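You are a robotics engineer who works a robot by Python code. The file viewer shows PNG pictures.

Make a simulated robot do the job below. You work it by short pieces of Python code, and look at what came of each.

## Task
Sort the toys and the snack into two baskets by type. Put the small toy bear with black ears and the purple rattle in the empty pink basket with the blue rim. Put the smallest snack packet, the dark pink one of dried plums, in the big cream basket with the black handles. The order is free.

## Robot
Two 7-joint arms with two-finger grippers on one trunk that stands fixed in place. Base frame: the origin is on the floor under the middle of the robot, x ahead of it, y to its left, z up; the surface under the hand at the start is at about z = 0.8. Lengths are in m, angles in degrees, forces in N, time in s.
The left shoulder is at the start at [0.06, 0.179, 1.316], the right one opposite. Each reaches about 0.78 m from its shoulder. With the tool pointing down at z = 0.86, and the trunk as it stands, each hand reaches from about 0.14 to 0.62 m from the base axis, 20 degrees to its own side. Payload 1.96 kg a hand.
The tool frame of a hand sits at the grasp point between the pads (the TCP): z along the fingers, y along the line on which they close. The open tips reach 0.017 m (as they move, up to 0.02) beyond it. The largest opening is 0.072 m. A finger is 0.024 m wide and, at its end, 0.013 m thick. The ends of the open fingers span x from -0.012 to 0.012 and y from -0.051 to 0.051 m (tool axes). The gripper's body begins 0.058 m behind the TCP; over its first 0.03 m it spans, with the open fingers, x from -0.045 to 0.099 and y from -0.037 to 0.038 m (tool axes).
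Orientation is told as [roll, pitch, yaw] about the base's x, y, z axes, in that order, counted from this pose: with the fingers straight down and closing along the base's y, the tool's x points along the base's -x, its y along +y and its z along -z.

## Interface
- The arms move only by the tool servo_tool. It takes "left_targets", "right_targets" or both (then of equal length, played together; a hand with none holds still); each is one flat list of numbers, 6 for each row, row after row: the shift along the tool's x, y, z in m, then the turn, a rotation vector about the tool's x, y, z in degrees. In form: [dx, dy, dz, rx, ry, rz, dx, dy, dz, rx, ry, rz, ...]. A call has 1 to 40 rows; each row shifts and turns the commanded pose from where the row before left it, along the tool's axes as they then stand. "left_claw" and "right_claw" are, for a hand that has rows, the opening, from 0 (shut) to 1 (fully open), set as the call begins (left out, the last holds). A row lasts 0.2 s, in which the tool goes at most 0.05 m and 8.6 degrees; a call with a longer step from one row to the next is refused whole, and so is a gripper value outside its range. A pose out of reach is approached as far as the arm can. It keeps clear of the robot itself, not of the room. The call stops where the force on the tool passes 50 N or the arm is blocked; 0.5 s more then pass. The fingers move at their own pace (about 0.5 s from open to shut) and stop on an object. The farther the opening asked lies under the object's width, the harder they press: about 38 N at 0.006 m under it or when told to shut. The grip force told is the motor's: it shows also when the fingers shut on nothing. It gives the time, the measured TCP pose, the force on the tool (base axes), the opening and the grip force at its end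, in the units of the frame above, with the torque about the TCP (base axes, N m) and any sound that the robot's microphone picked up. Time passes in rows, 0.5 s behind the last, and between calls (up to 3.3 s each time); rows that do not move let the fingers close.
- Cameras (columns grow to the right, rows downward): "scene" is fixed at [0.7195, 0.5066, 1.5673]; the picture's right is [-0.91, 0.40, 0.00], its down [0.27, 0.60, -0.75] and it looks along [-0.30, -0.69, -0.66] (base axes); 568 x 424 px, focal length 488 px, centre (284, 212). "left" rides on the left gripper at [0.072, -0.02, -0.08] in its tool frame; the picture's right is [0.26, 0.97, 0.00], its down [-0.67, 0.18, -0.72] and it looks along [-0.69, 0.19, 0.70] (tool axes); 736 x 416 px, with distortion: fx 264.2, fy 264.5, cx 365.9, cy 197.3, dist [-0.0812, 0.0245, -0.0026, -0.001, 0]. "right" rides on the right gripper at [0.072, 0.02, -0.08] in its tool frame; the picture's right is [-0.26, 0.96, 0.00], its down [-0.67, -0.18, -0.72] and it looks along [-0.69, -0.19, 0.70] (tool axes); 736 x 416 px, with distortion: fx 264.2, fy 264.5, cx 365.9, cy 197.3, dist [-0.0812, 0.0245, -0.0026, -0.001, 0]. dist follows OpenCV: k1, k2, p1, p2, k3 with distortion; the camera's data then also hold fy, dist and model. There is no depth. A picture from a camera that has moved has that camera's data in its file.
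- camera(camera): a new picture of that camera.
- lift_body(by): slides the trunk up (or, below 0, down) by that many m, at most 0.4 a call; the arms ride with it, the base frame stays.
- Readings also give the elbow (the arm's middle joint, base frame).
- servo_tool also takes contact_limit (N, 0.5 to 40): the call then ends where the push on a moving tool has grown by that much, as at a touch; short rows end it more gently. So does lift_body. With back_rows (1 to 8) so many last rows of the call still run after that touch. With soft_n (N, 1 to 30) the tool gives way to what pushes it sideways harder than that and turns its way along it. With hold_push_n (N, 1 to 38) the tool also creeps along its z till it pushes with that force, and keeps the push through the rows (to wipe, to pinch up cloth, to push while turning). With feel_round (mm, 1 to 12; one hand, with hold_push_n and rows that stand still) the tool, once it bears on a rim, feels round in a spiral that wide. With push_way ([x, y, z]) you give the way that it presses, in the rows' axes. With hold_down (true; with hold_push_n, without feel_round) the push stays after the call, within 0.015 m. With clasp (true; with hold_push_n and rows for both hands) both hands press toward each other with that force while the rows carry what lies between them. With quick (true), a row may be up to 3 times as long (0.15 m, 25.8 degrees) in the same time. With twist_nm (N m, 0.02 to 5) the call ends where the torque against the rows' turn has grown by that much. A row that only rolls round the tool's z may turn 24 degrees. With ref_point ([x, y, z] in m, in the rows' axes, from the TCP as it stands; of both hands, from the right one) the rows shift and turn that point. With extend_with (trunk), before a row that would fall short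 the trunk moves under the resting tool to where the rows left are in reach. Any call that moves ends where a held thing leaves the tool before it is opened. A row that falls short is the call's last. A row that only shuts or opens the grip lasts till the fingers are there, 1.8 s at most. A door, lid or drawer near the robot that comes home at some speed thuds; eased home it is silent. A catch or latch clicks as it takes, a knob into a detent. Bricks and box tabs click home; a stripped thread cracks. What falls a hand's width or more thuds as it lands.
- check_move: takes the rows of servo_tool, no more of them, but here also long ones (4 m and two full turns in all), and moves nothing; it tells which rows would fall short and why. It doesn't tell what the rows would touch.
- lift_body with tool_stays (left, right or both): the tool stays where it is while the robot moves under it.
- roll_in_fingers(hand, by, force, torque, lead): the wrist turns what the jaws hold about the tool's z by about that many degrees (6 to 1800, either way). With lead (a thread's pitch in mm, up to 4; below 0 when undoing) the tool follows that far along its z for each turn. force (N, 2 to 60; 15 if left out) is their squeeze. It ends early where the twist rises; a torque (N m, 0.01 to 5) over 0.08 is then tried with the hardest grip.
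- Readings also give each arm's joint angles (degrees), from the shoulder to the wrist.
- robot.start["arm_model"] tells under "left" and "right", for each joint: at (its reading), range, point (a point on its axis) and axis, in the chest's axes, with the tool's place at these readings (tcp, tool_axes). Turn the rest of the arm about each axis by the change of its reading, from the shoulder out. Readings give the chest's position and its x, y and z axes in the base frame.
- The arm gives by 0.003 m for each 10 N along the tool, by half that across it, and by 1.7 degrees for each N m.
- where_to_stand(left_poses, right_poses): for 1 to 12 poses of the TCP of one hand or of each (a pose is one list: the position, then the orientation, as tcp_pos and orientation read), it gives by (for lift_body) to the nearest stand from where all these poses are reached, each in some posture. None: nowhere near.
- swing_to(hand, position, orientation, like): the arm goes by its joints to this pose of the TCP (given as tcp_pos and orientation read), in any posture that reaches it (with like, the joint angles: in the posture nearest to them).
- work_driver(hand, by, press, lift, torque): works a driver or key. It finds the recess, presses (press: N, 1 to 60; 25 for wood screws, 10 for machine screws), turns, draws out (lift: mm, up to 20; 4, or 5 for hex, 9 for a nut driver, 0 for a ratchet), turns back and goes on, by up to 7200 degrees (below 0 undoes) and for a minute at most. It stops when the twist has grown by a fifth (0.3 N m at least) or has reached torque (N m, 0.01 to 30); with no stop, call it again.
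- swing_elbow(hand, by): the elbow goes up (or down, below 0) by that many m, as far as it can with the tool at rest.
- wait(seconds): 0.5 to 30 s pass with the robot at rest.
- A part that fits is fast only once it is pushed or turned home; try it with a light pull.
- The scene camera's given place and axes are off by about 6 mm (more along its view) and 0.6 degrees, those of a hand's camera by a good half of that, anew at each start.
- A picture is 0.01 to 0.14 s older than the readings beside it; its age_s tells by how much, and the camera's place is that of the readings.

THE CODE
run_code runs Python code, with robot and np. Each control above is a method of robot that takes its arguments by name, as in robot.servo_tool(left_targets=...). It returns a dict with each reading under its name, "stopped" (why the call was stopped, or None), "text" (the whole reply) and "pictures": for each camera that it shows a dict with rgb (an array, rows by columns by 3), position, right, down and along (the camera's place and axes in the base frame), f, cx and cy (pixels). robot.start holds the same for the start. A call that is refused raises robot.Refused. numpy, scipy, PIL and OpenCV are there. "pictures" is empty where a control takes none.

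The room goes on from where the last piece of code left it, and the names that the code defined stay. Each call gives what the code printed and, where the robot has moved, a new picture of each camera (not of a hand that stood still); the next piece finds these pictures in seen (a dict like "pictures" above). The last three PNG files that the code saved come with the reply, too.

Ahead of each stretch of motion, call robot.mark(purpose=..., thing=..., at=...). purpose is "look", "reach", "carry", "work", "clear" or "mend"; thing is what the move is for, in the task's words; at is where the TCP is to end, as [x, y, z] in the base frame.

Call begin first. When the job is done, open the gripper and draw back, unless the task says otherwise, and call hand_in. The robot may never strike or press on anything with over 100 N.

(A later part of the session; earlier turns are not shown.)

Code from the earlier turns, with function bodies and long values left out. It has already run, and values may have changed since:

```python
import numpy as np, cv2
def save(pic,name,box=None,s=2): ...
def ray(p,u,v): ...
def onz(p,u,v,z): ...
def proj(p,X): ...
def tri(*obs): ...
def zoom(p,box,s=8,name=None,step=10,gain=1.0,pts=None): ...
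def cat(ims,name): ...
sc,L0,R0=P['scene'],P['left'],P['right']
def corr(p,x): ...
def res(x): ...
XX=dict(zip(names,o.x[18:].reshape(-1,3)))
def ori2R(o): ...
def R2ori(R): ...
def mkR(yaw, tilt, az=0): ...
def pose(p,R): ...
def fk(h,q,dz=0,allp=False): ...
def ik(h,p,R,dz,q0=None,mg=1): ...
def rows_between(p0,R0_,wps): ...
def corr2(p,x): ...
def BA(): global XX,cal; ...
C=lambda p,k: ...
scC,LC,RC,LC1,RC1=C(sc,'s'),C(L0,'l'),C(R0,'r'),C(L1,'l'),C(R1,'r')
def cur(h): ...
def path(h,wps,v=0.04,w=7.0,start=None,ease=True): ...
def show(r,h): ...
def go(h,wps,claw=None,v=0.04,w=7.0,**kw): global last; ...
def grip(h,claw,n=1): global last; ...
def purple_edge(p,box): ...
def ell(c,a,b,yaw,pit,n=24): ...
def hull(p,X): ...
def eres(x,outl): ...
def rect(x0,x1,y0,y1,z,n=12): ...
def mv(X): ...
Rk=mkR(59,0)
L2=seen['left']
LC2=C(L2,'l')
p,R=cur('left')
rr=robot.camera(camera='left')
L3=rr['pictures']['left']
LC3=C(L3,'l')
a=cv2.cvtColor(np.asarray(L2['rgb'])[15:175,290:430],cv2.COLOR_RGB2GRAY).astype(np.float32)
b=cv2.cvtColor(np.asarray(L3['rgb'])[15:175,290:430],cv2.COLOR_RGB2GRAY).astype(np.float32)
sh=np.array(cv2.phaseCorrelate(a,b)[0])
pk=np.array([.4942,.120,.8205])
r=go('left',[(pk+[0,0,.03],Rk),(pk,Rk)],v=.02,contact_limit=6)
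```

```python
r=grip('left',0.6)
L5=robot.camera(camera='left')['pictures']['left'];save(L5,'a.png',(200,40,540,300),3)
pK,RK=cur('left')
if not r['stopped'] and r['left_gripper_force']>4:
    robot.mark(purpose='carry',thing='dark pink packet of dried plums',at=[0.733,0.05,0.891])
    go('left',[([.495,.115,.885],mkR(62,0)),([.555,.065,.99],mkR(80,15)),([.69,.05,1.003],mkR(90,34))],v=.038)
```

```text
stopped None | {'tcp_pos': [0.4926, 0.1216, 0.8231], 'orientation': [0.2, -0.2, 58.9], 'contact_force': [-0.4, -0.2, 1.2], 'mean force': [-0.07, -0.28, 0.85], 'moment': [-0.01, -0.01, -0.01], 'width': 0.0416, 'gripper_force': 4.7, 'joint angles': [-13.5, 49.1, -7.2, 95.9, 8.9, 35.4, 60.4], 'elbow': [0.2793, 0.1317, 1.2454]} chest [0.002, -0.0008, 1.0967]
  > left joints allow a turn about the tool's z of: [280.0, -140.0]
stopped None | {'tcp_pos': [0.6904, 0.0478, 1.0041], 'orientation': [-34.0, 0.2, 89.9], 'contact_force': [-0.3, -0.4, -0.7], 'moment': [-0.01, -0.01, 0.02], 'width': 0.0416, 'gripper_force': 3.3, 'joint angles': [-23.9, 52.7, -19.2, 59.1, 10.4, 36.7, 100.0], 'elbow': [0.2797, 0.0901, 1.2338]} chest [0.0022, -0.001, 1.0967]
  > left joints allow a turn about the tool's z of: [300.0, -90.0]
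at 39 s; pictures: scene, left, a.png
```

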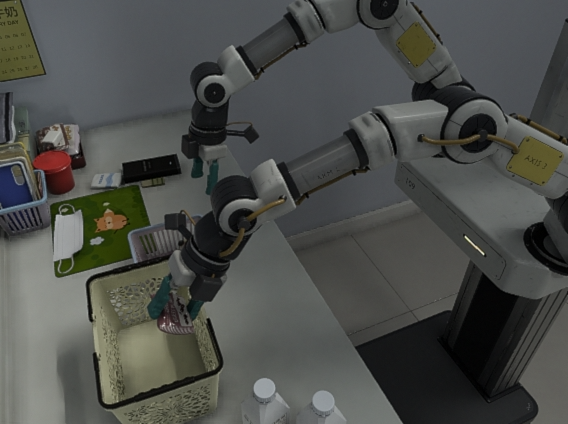

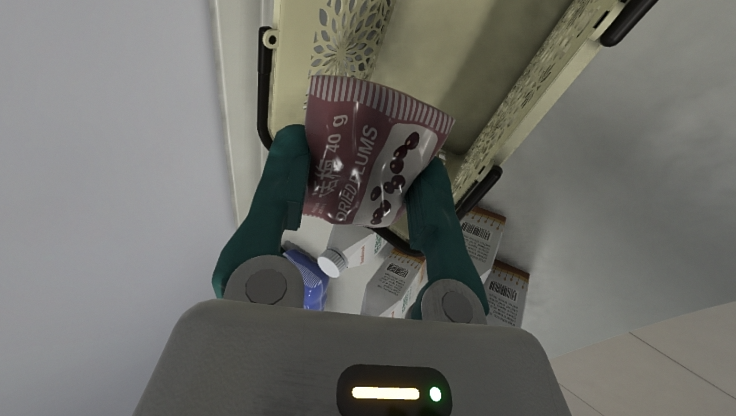

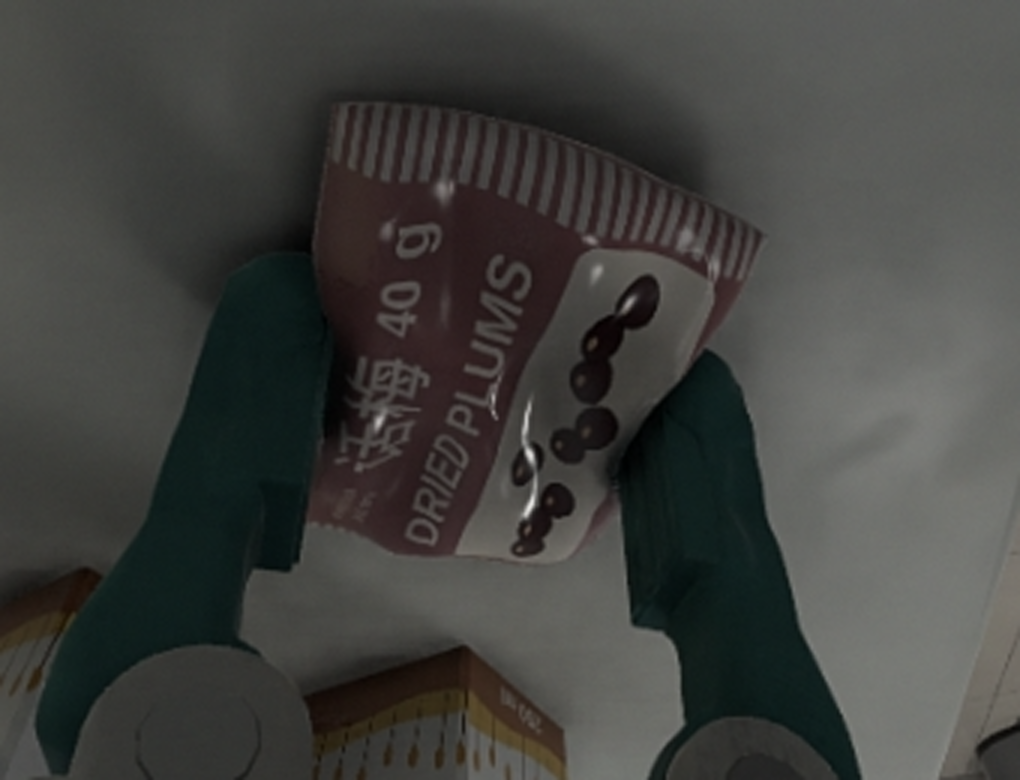

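```python
L6=seen['left'];LC6=C(L6,'l')
zoom(LC6,(240,0,680,290),3,'a.png',gain=1.3,pts=np.array([XX[k] for k in('c_h1','c_h2','c_nl','c_fl')]))
print([onz(LC6,*uv,.9425).round(4) for uv in[(497,170),(462,213),(607,40),(645,0),(264,40),(262,130)]])
print(tri((LC6,497,170),(scC,207.5,318),(LC,321.5,193.8),(RC,613,136.5)))
rimp=np.array([.6455,.05,.9425])
for x,z,t in((.733,.891,34),(.734,.885,34),(.735,.88,35),(.74,.88,37),(.728,.885,31)):
    Rq=mkR(90,t);pq=np.array([x,.05,z])
    rows,_=path('left',[([.72,.05,.94],mkR(90,34)),(pq,Rq)],v=.025)
    print(x,z,t,(Rq.T@(rimp-pq)).round(4),robot.check_move(left_targets=rows)['text'][:110])
```

```text
[array([0.6474, 0.0425, 0.9425]), array([0.6478, 0.0776, 0.9425]), array([ 0.6447, -0.0217,  0.9425]), array([ 0.6435, -0.0337,  0.9425]), array([0.8183, 0.0437, 0.9425]), array([0.8196, 0.1172, 0.9425])]
(array([0.6464, 0.0396, 0.9433]), [0.0025, 0.0014, 0.0003, 0.0023])
0.733 0.891 34 [ 0.      0.0437 -0.0916] every row is in reach
0.734 0.885 34 [ 0.      0.0412 -0.0972] every row is in reach
0.735 0.88 35 [ 0.      0.0375 -0.1025] every row is in reach
0.74 0.88 37 [ 0.      0.0379 -0.1068] every row is in reach
0.728 0.885 31 [ 0.      0.0411 -0.0918] every row is in reach
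at 39 s; pictures: scene, a.png
```

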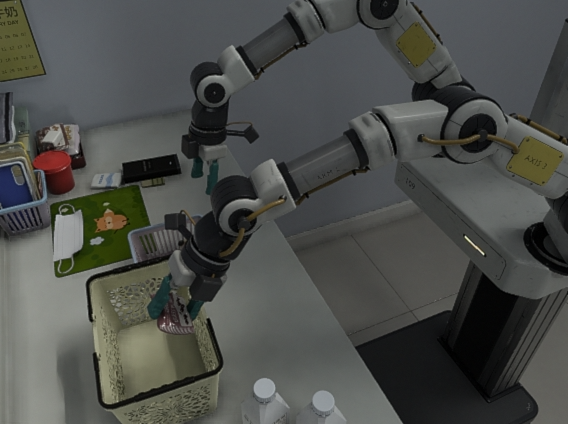

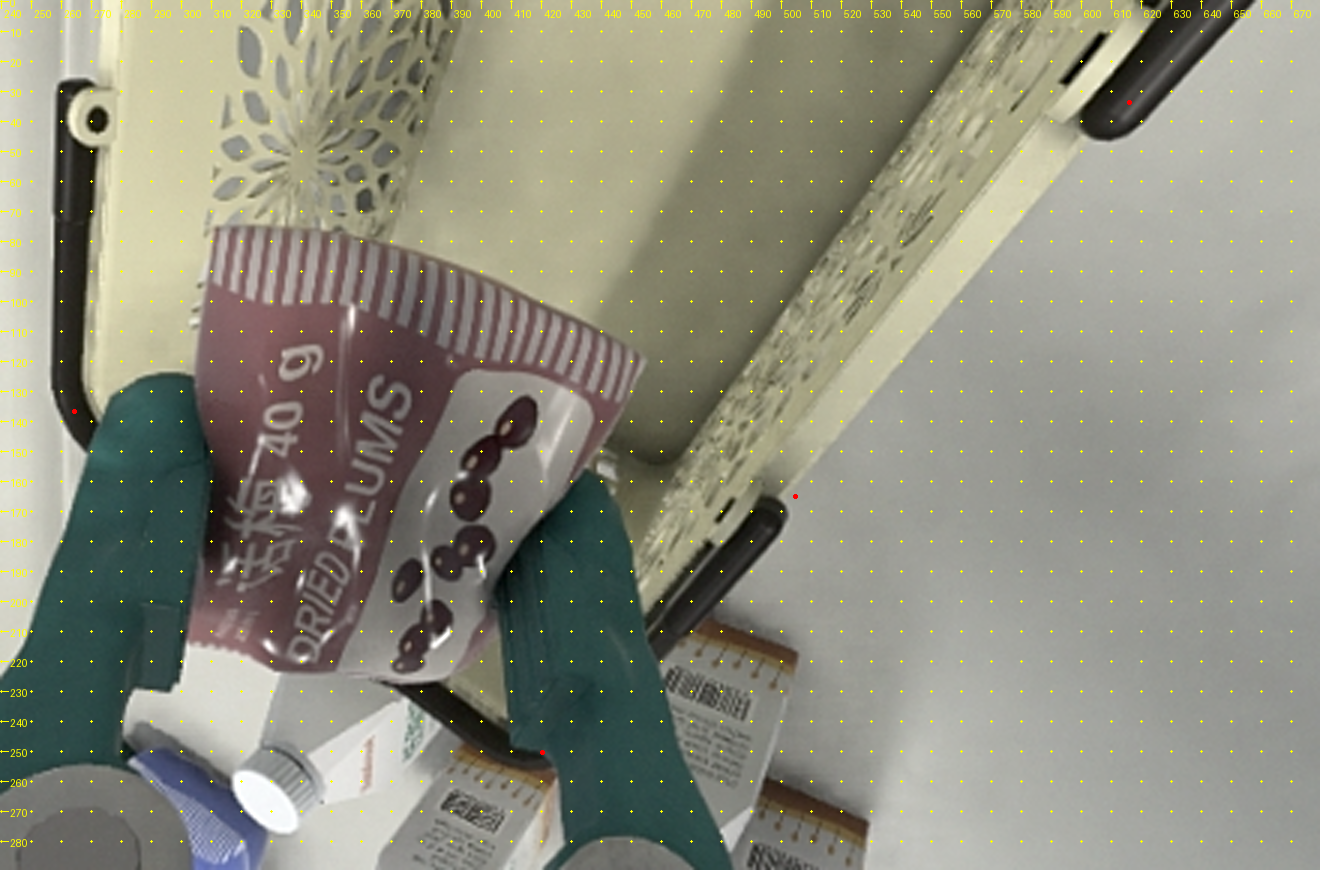

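```python
rimp=np.array([.653,.055,.945])
for t in(32,36,39,42):
    Rq=mkR(90,t);s,c=np.sin(np.radians(t)),np.cos(np.radians(t))
    for wx in(.630,.627):
        x=wx+.188*s;z=rimp[2]+(.043-(x-rimp[0])*c)/s
        pq=np.array([x,.055,z])
        rows,_=path('left',[([x-.013,.053,z+.05],mkR(90,(34+t)/2)),(pq,Rq)],v=.025)
        print(t,pq.round(4),'far tip',(pq+Rq@[0,-.051,.017]).round(3),'packet low',(pq+Rq@[0,.03,.016]).round(3),robot.check_move(left_targets=rows)['text'][:100])
```

```text
32 [0.7296 0.055  0.9035] far tip [0.782 0.055 0.916] packet low [0.713 0.055 0.874] every row is in reach
32 [0.7266 0.055  0.9083] far tip [0.779 0.055 0.921] packet low [0.71  0.055 0.879] every row is in reach
36 [0.7405 0.055  0.8977] far tip [0.792 0.055 0.914] packet low [0.726 0.055 0.867] every row is in reach
36 [0.7375 0.055  0.9018] far tip [0.789 0.055 0.918] packet low [0.723 0.055 0.871] every row is in reach
39 [0.7483 0.055  0.8956] far tip [0.799 0.055 0.915] packet low [0.735 0.055 0.864] every row is in reach
39 [0.7453 0.055  0.8993] far tip [0.796 0.055 0.918] packet low [0.732 0.055 0.868] every row is in reach
42 [0.7558 0.055  0.8951] far tip [0.805 0.055 0.917] packet low [0.744 0.055 0.863] every row is in reach
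42 [0.7528 0.055  0.8984] far tip [0.802 0.055 0.92 ] packet low [0.741 0.055 0.866] every row is in reach
at 39 s; pictures: scene
```

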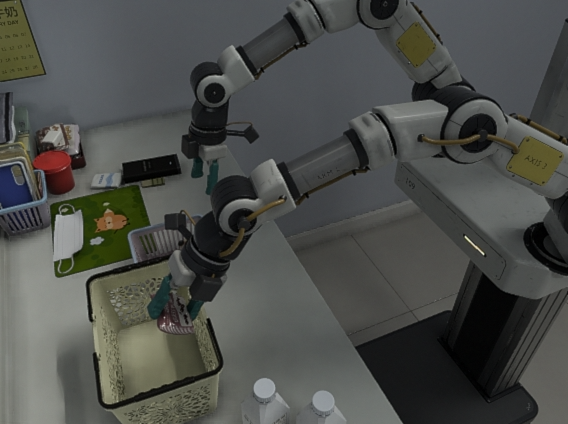

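```python
robot.mark(purpose='carry',thing='dark pink packet of dried plums',at=[0.7405,0.055,0.897])
r=go('left',[([.722,.053,.948],mkR(90,35)),([.7405,.055,.897],mkR(90,36))],v=.024)
if r and not r['stopped'] and np.linalg.norm(r['left_contact_force'])<5:
    robot.mark(purpose='clear',thing='dark pink packet of dried plums',at=[0.6,0.055,1.04])
    grip('left',1.0)
```

```text
stopped None | {'tcp_pos': [0.7411, 0.0569, 0.8986], 'orientation': [-36.1, 0.0, 90.0], 'contact_force': [-0.6, -0.4, -0.2], 'moment': [0.02, 0.01, -0.01], 'width': 0.0416, 'gripper_force': 4.0, 'joint angles': [-16.8, 80.1, -18.6, 27.8, 11.7, 37.7, 102.4], 'elbow': [0.3237, 0.1114, 1.1095]} chest [0.0042, -0.0007, 1.0952]
  > left joints allow a turn about the tool's z of: [290.0, -70.0]
stopped None | {'tcp_pos': [0.7406, 0.0571, 0.8983], 'orientation': [-36.0, 0.0, 90.0], 'contact_force': [-0.4, -0.9, 1.1], 'mean force': [-0.25, 0.09, -0.3], 'moment': [0.0, 0.0, -0.01], 'width': 0.0718, 'gripper_force': 0.0, 'joint angles': [-16.8, 79.9, -18.6, 28.2, 11.7, 37.6, 102.3], 'elbow': [0.3244, 0.1105, 1.11]} chest [0.0041, -0.0007, 1.0952]
  > left joints allow a turn about the tool's z of: [290.0, -70.0]
at 42 s; pictures: scene, left
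```

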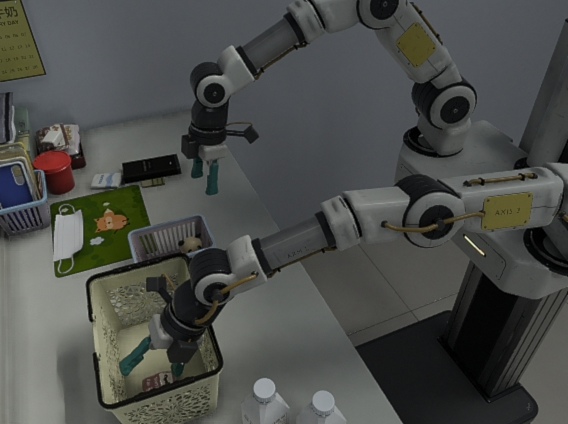

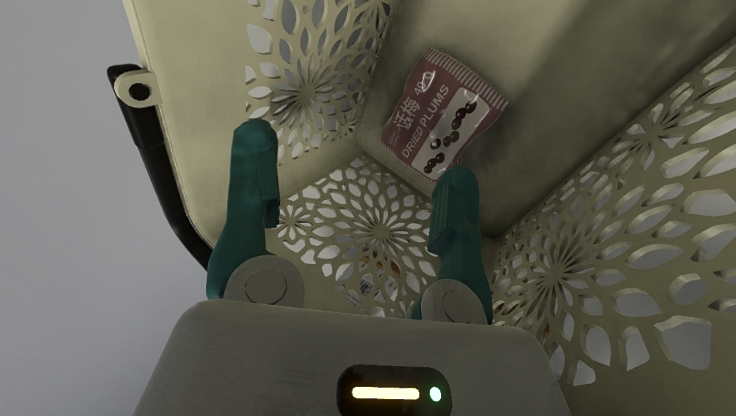

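```python
robot.mark(purpose='clear',thing='dark pink packet of dried plums',at=[0.56,0.06,1.055])
rows,_=path('left',[([.726,.056,.952],mkR(90,36)),([.685,.056,1.022],mkR(90,34)),([.56,.06,1.055],mkR(88,28))])
a=dict(left_targets=rows,right_targets=[0.]*len(rows))
c=robot.check_move(**a)['text'];print(c)
if 'every row is in reach' in c:
    last=robot.servo_tool(**a,right_claw=1.0);show(last,'left');show(last,'right')
Sf=robot.camera(camera='scene')['pictures']['scene'];Rf=robot.camera(camera='right')['pictures']['right']
cat([zoom(sc,(0,90,360,424),3,gain=1.3,step=50),zoom(Sf,(0,90,360,424),3,gain=1.3,step=50)],'a.png')
zoom(Rf,(300,15,490,210),5,'b.png',gain=1.8,step=50)
```

```text
every row is in reach
stopped None | {'tcp_pos': [0.5592, 0.0596, 1.0517], 'orientation': [-28.5, -1.1, 88.6], 'contact_force': [0.3, 0.1, -0.5], 'moment': [0.03, 0.02, 0.01], 'width': 0.0718, 'gripper_force': 0.0, 'joint angles': [-36.6, 23.2, -24.8, 96.3, 3.2, 34.8, 102.0], 'elbow': [0.1771, 0.1101, 1.3356]} chest [0.0015, -0.0007, 1.0964]
  > left joints allow a turn about the tool's z of: [310.0, -100.0]
  > right joints allow a turn about the tool's z of: [200.0, -170.0]
stopped None | {'tcp_pos': [0.5603, -0.2406, 1.001], 'orientation': [-0.5, -9.9, 10.0], 'contact_force': [-0.1, 0.3, 0.0], 'moment': [-0.01, 0.03, 0.01], 'width': 0.0717, 'gripper_force': 0.2, 'joint angles': [13.2, 33.5, 7.1, 84.6, -1.7, 52.4, -16.6], 'elbow': [0.2347, -0.2176, 1.3005]} chest [0.0015, -0.0007, 1.0964]
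  > left joints allow a turn about the tool's z of: [310.0, -100.0]
  > right joints allow a turn about the tool's z of: [200.0, -170.0]
at 45 s; pictures: scene, right, left, b.png
```

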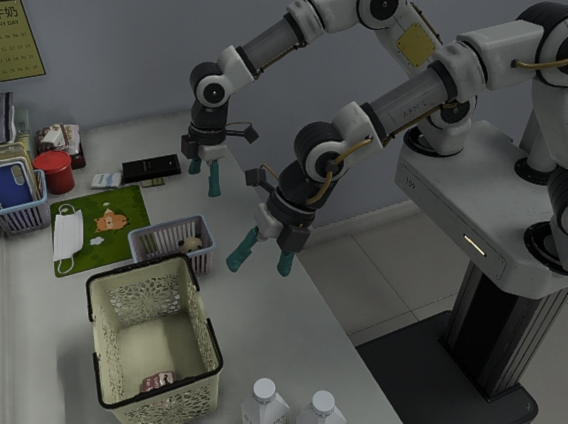

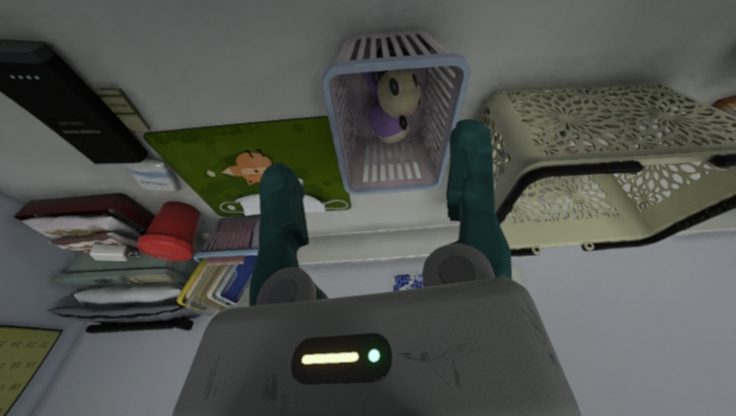

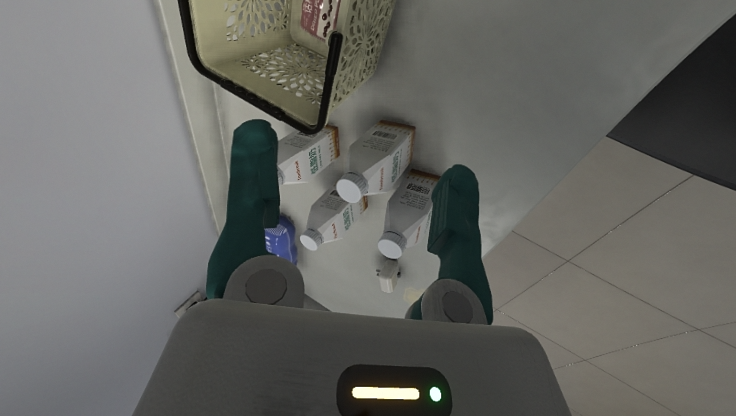

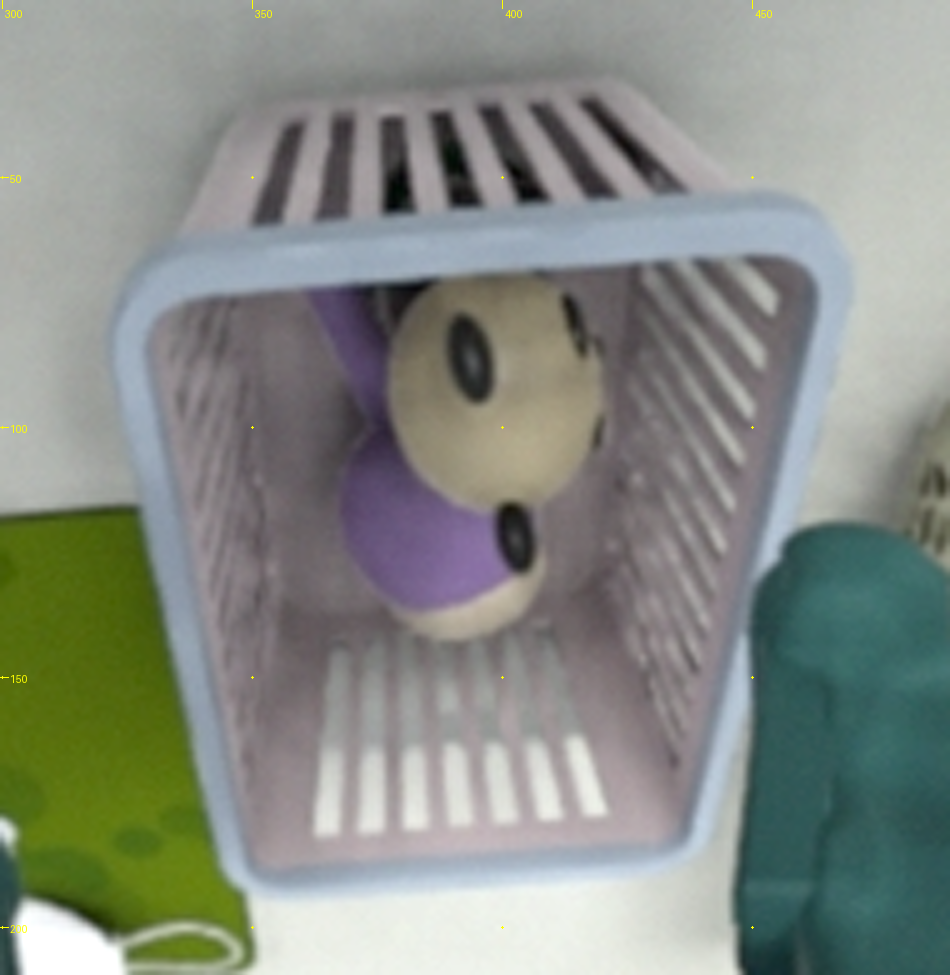

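Request:
hand_in()

```text
Handed in.
```

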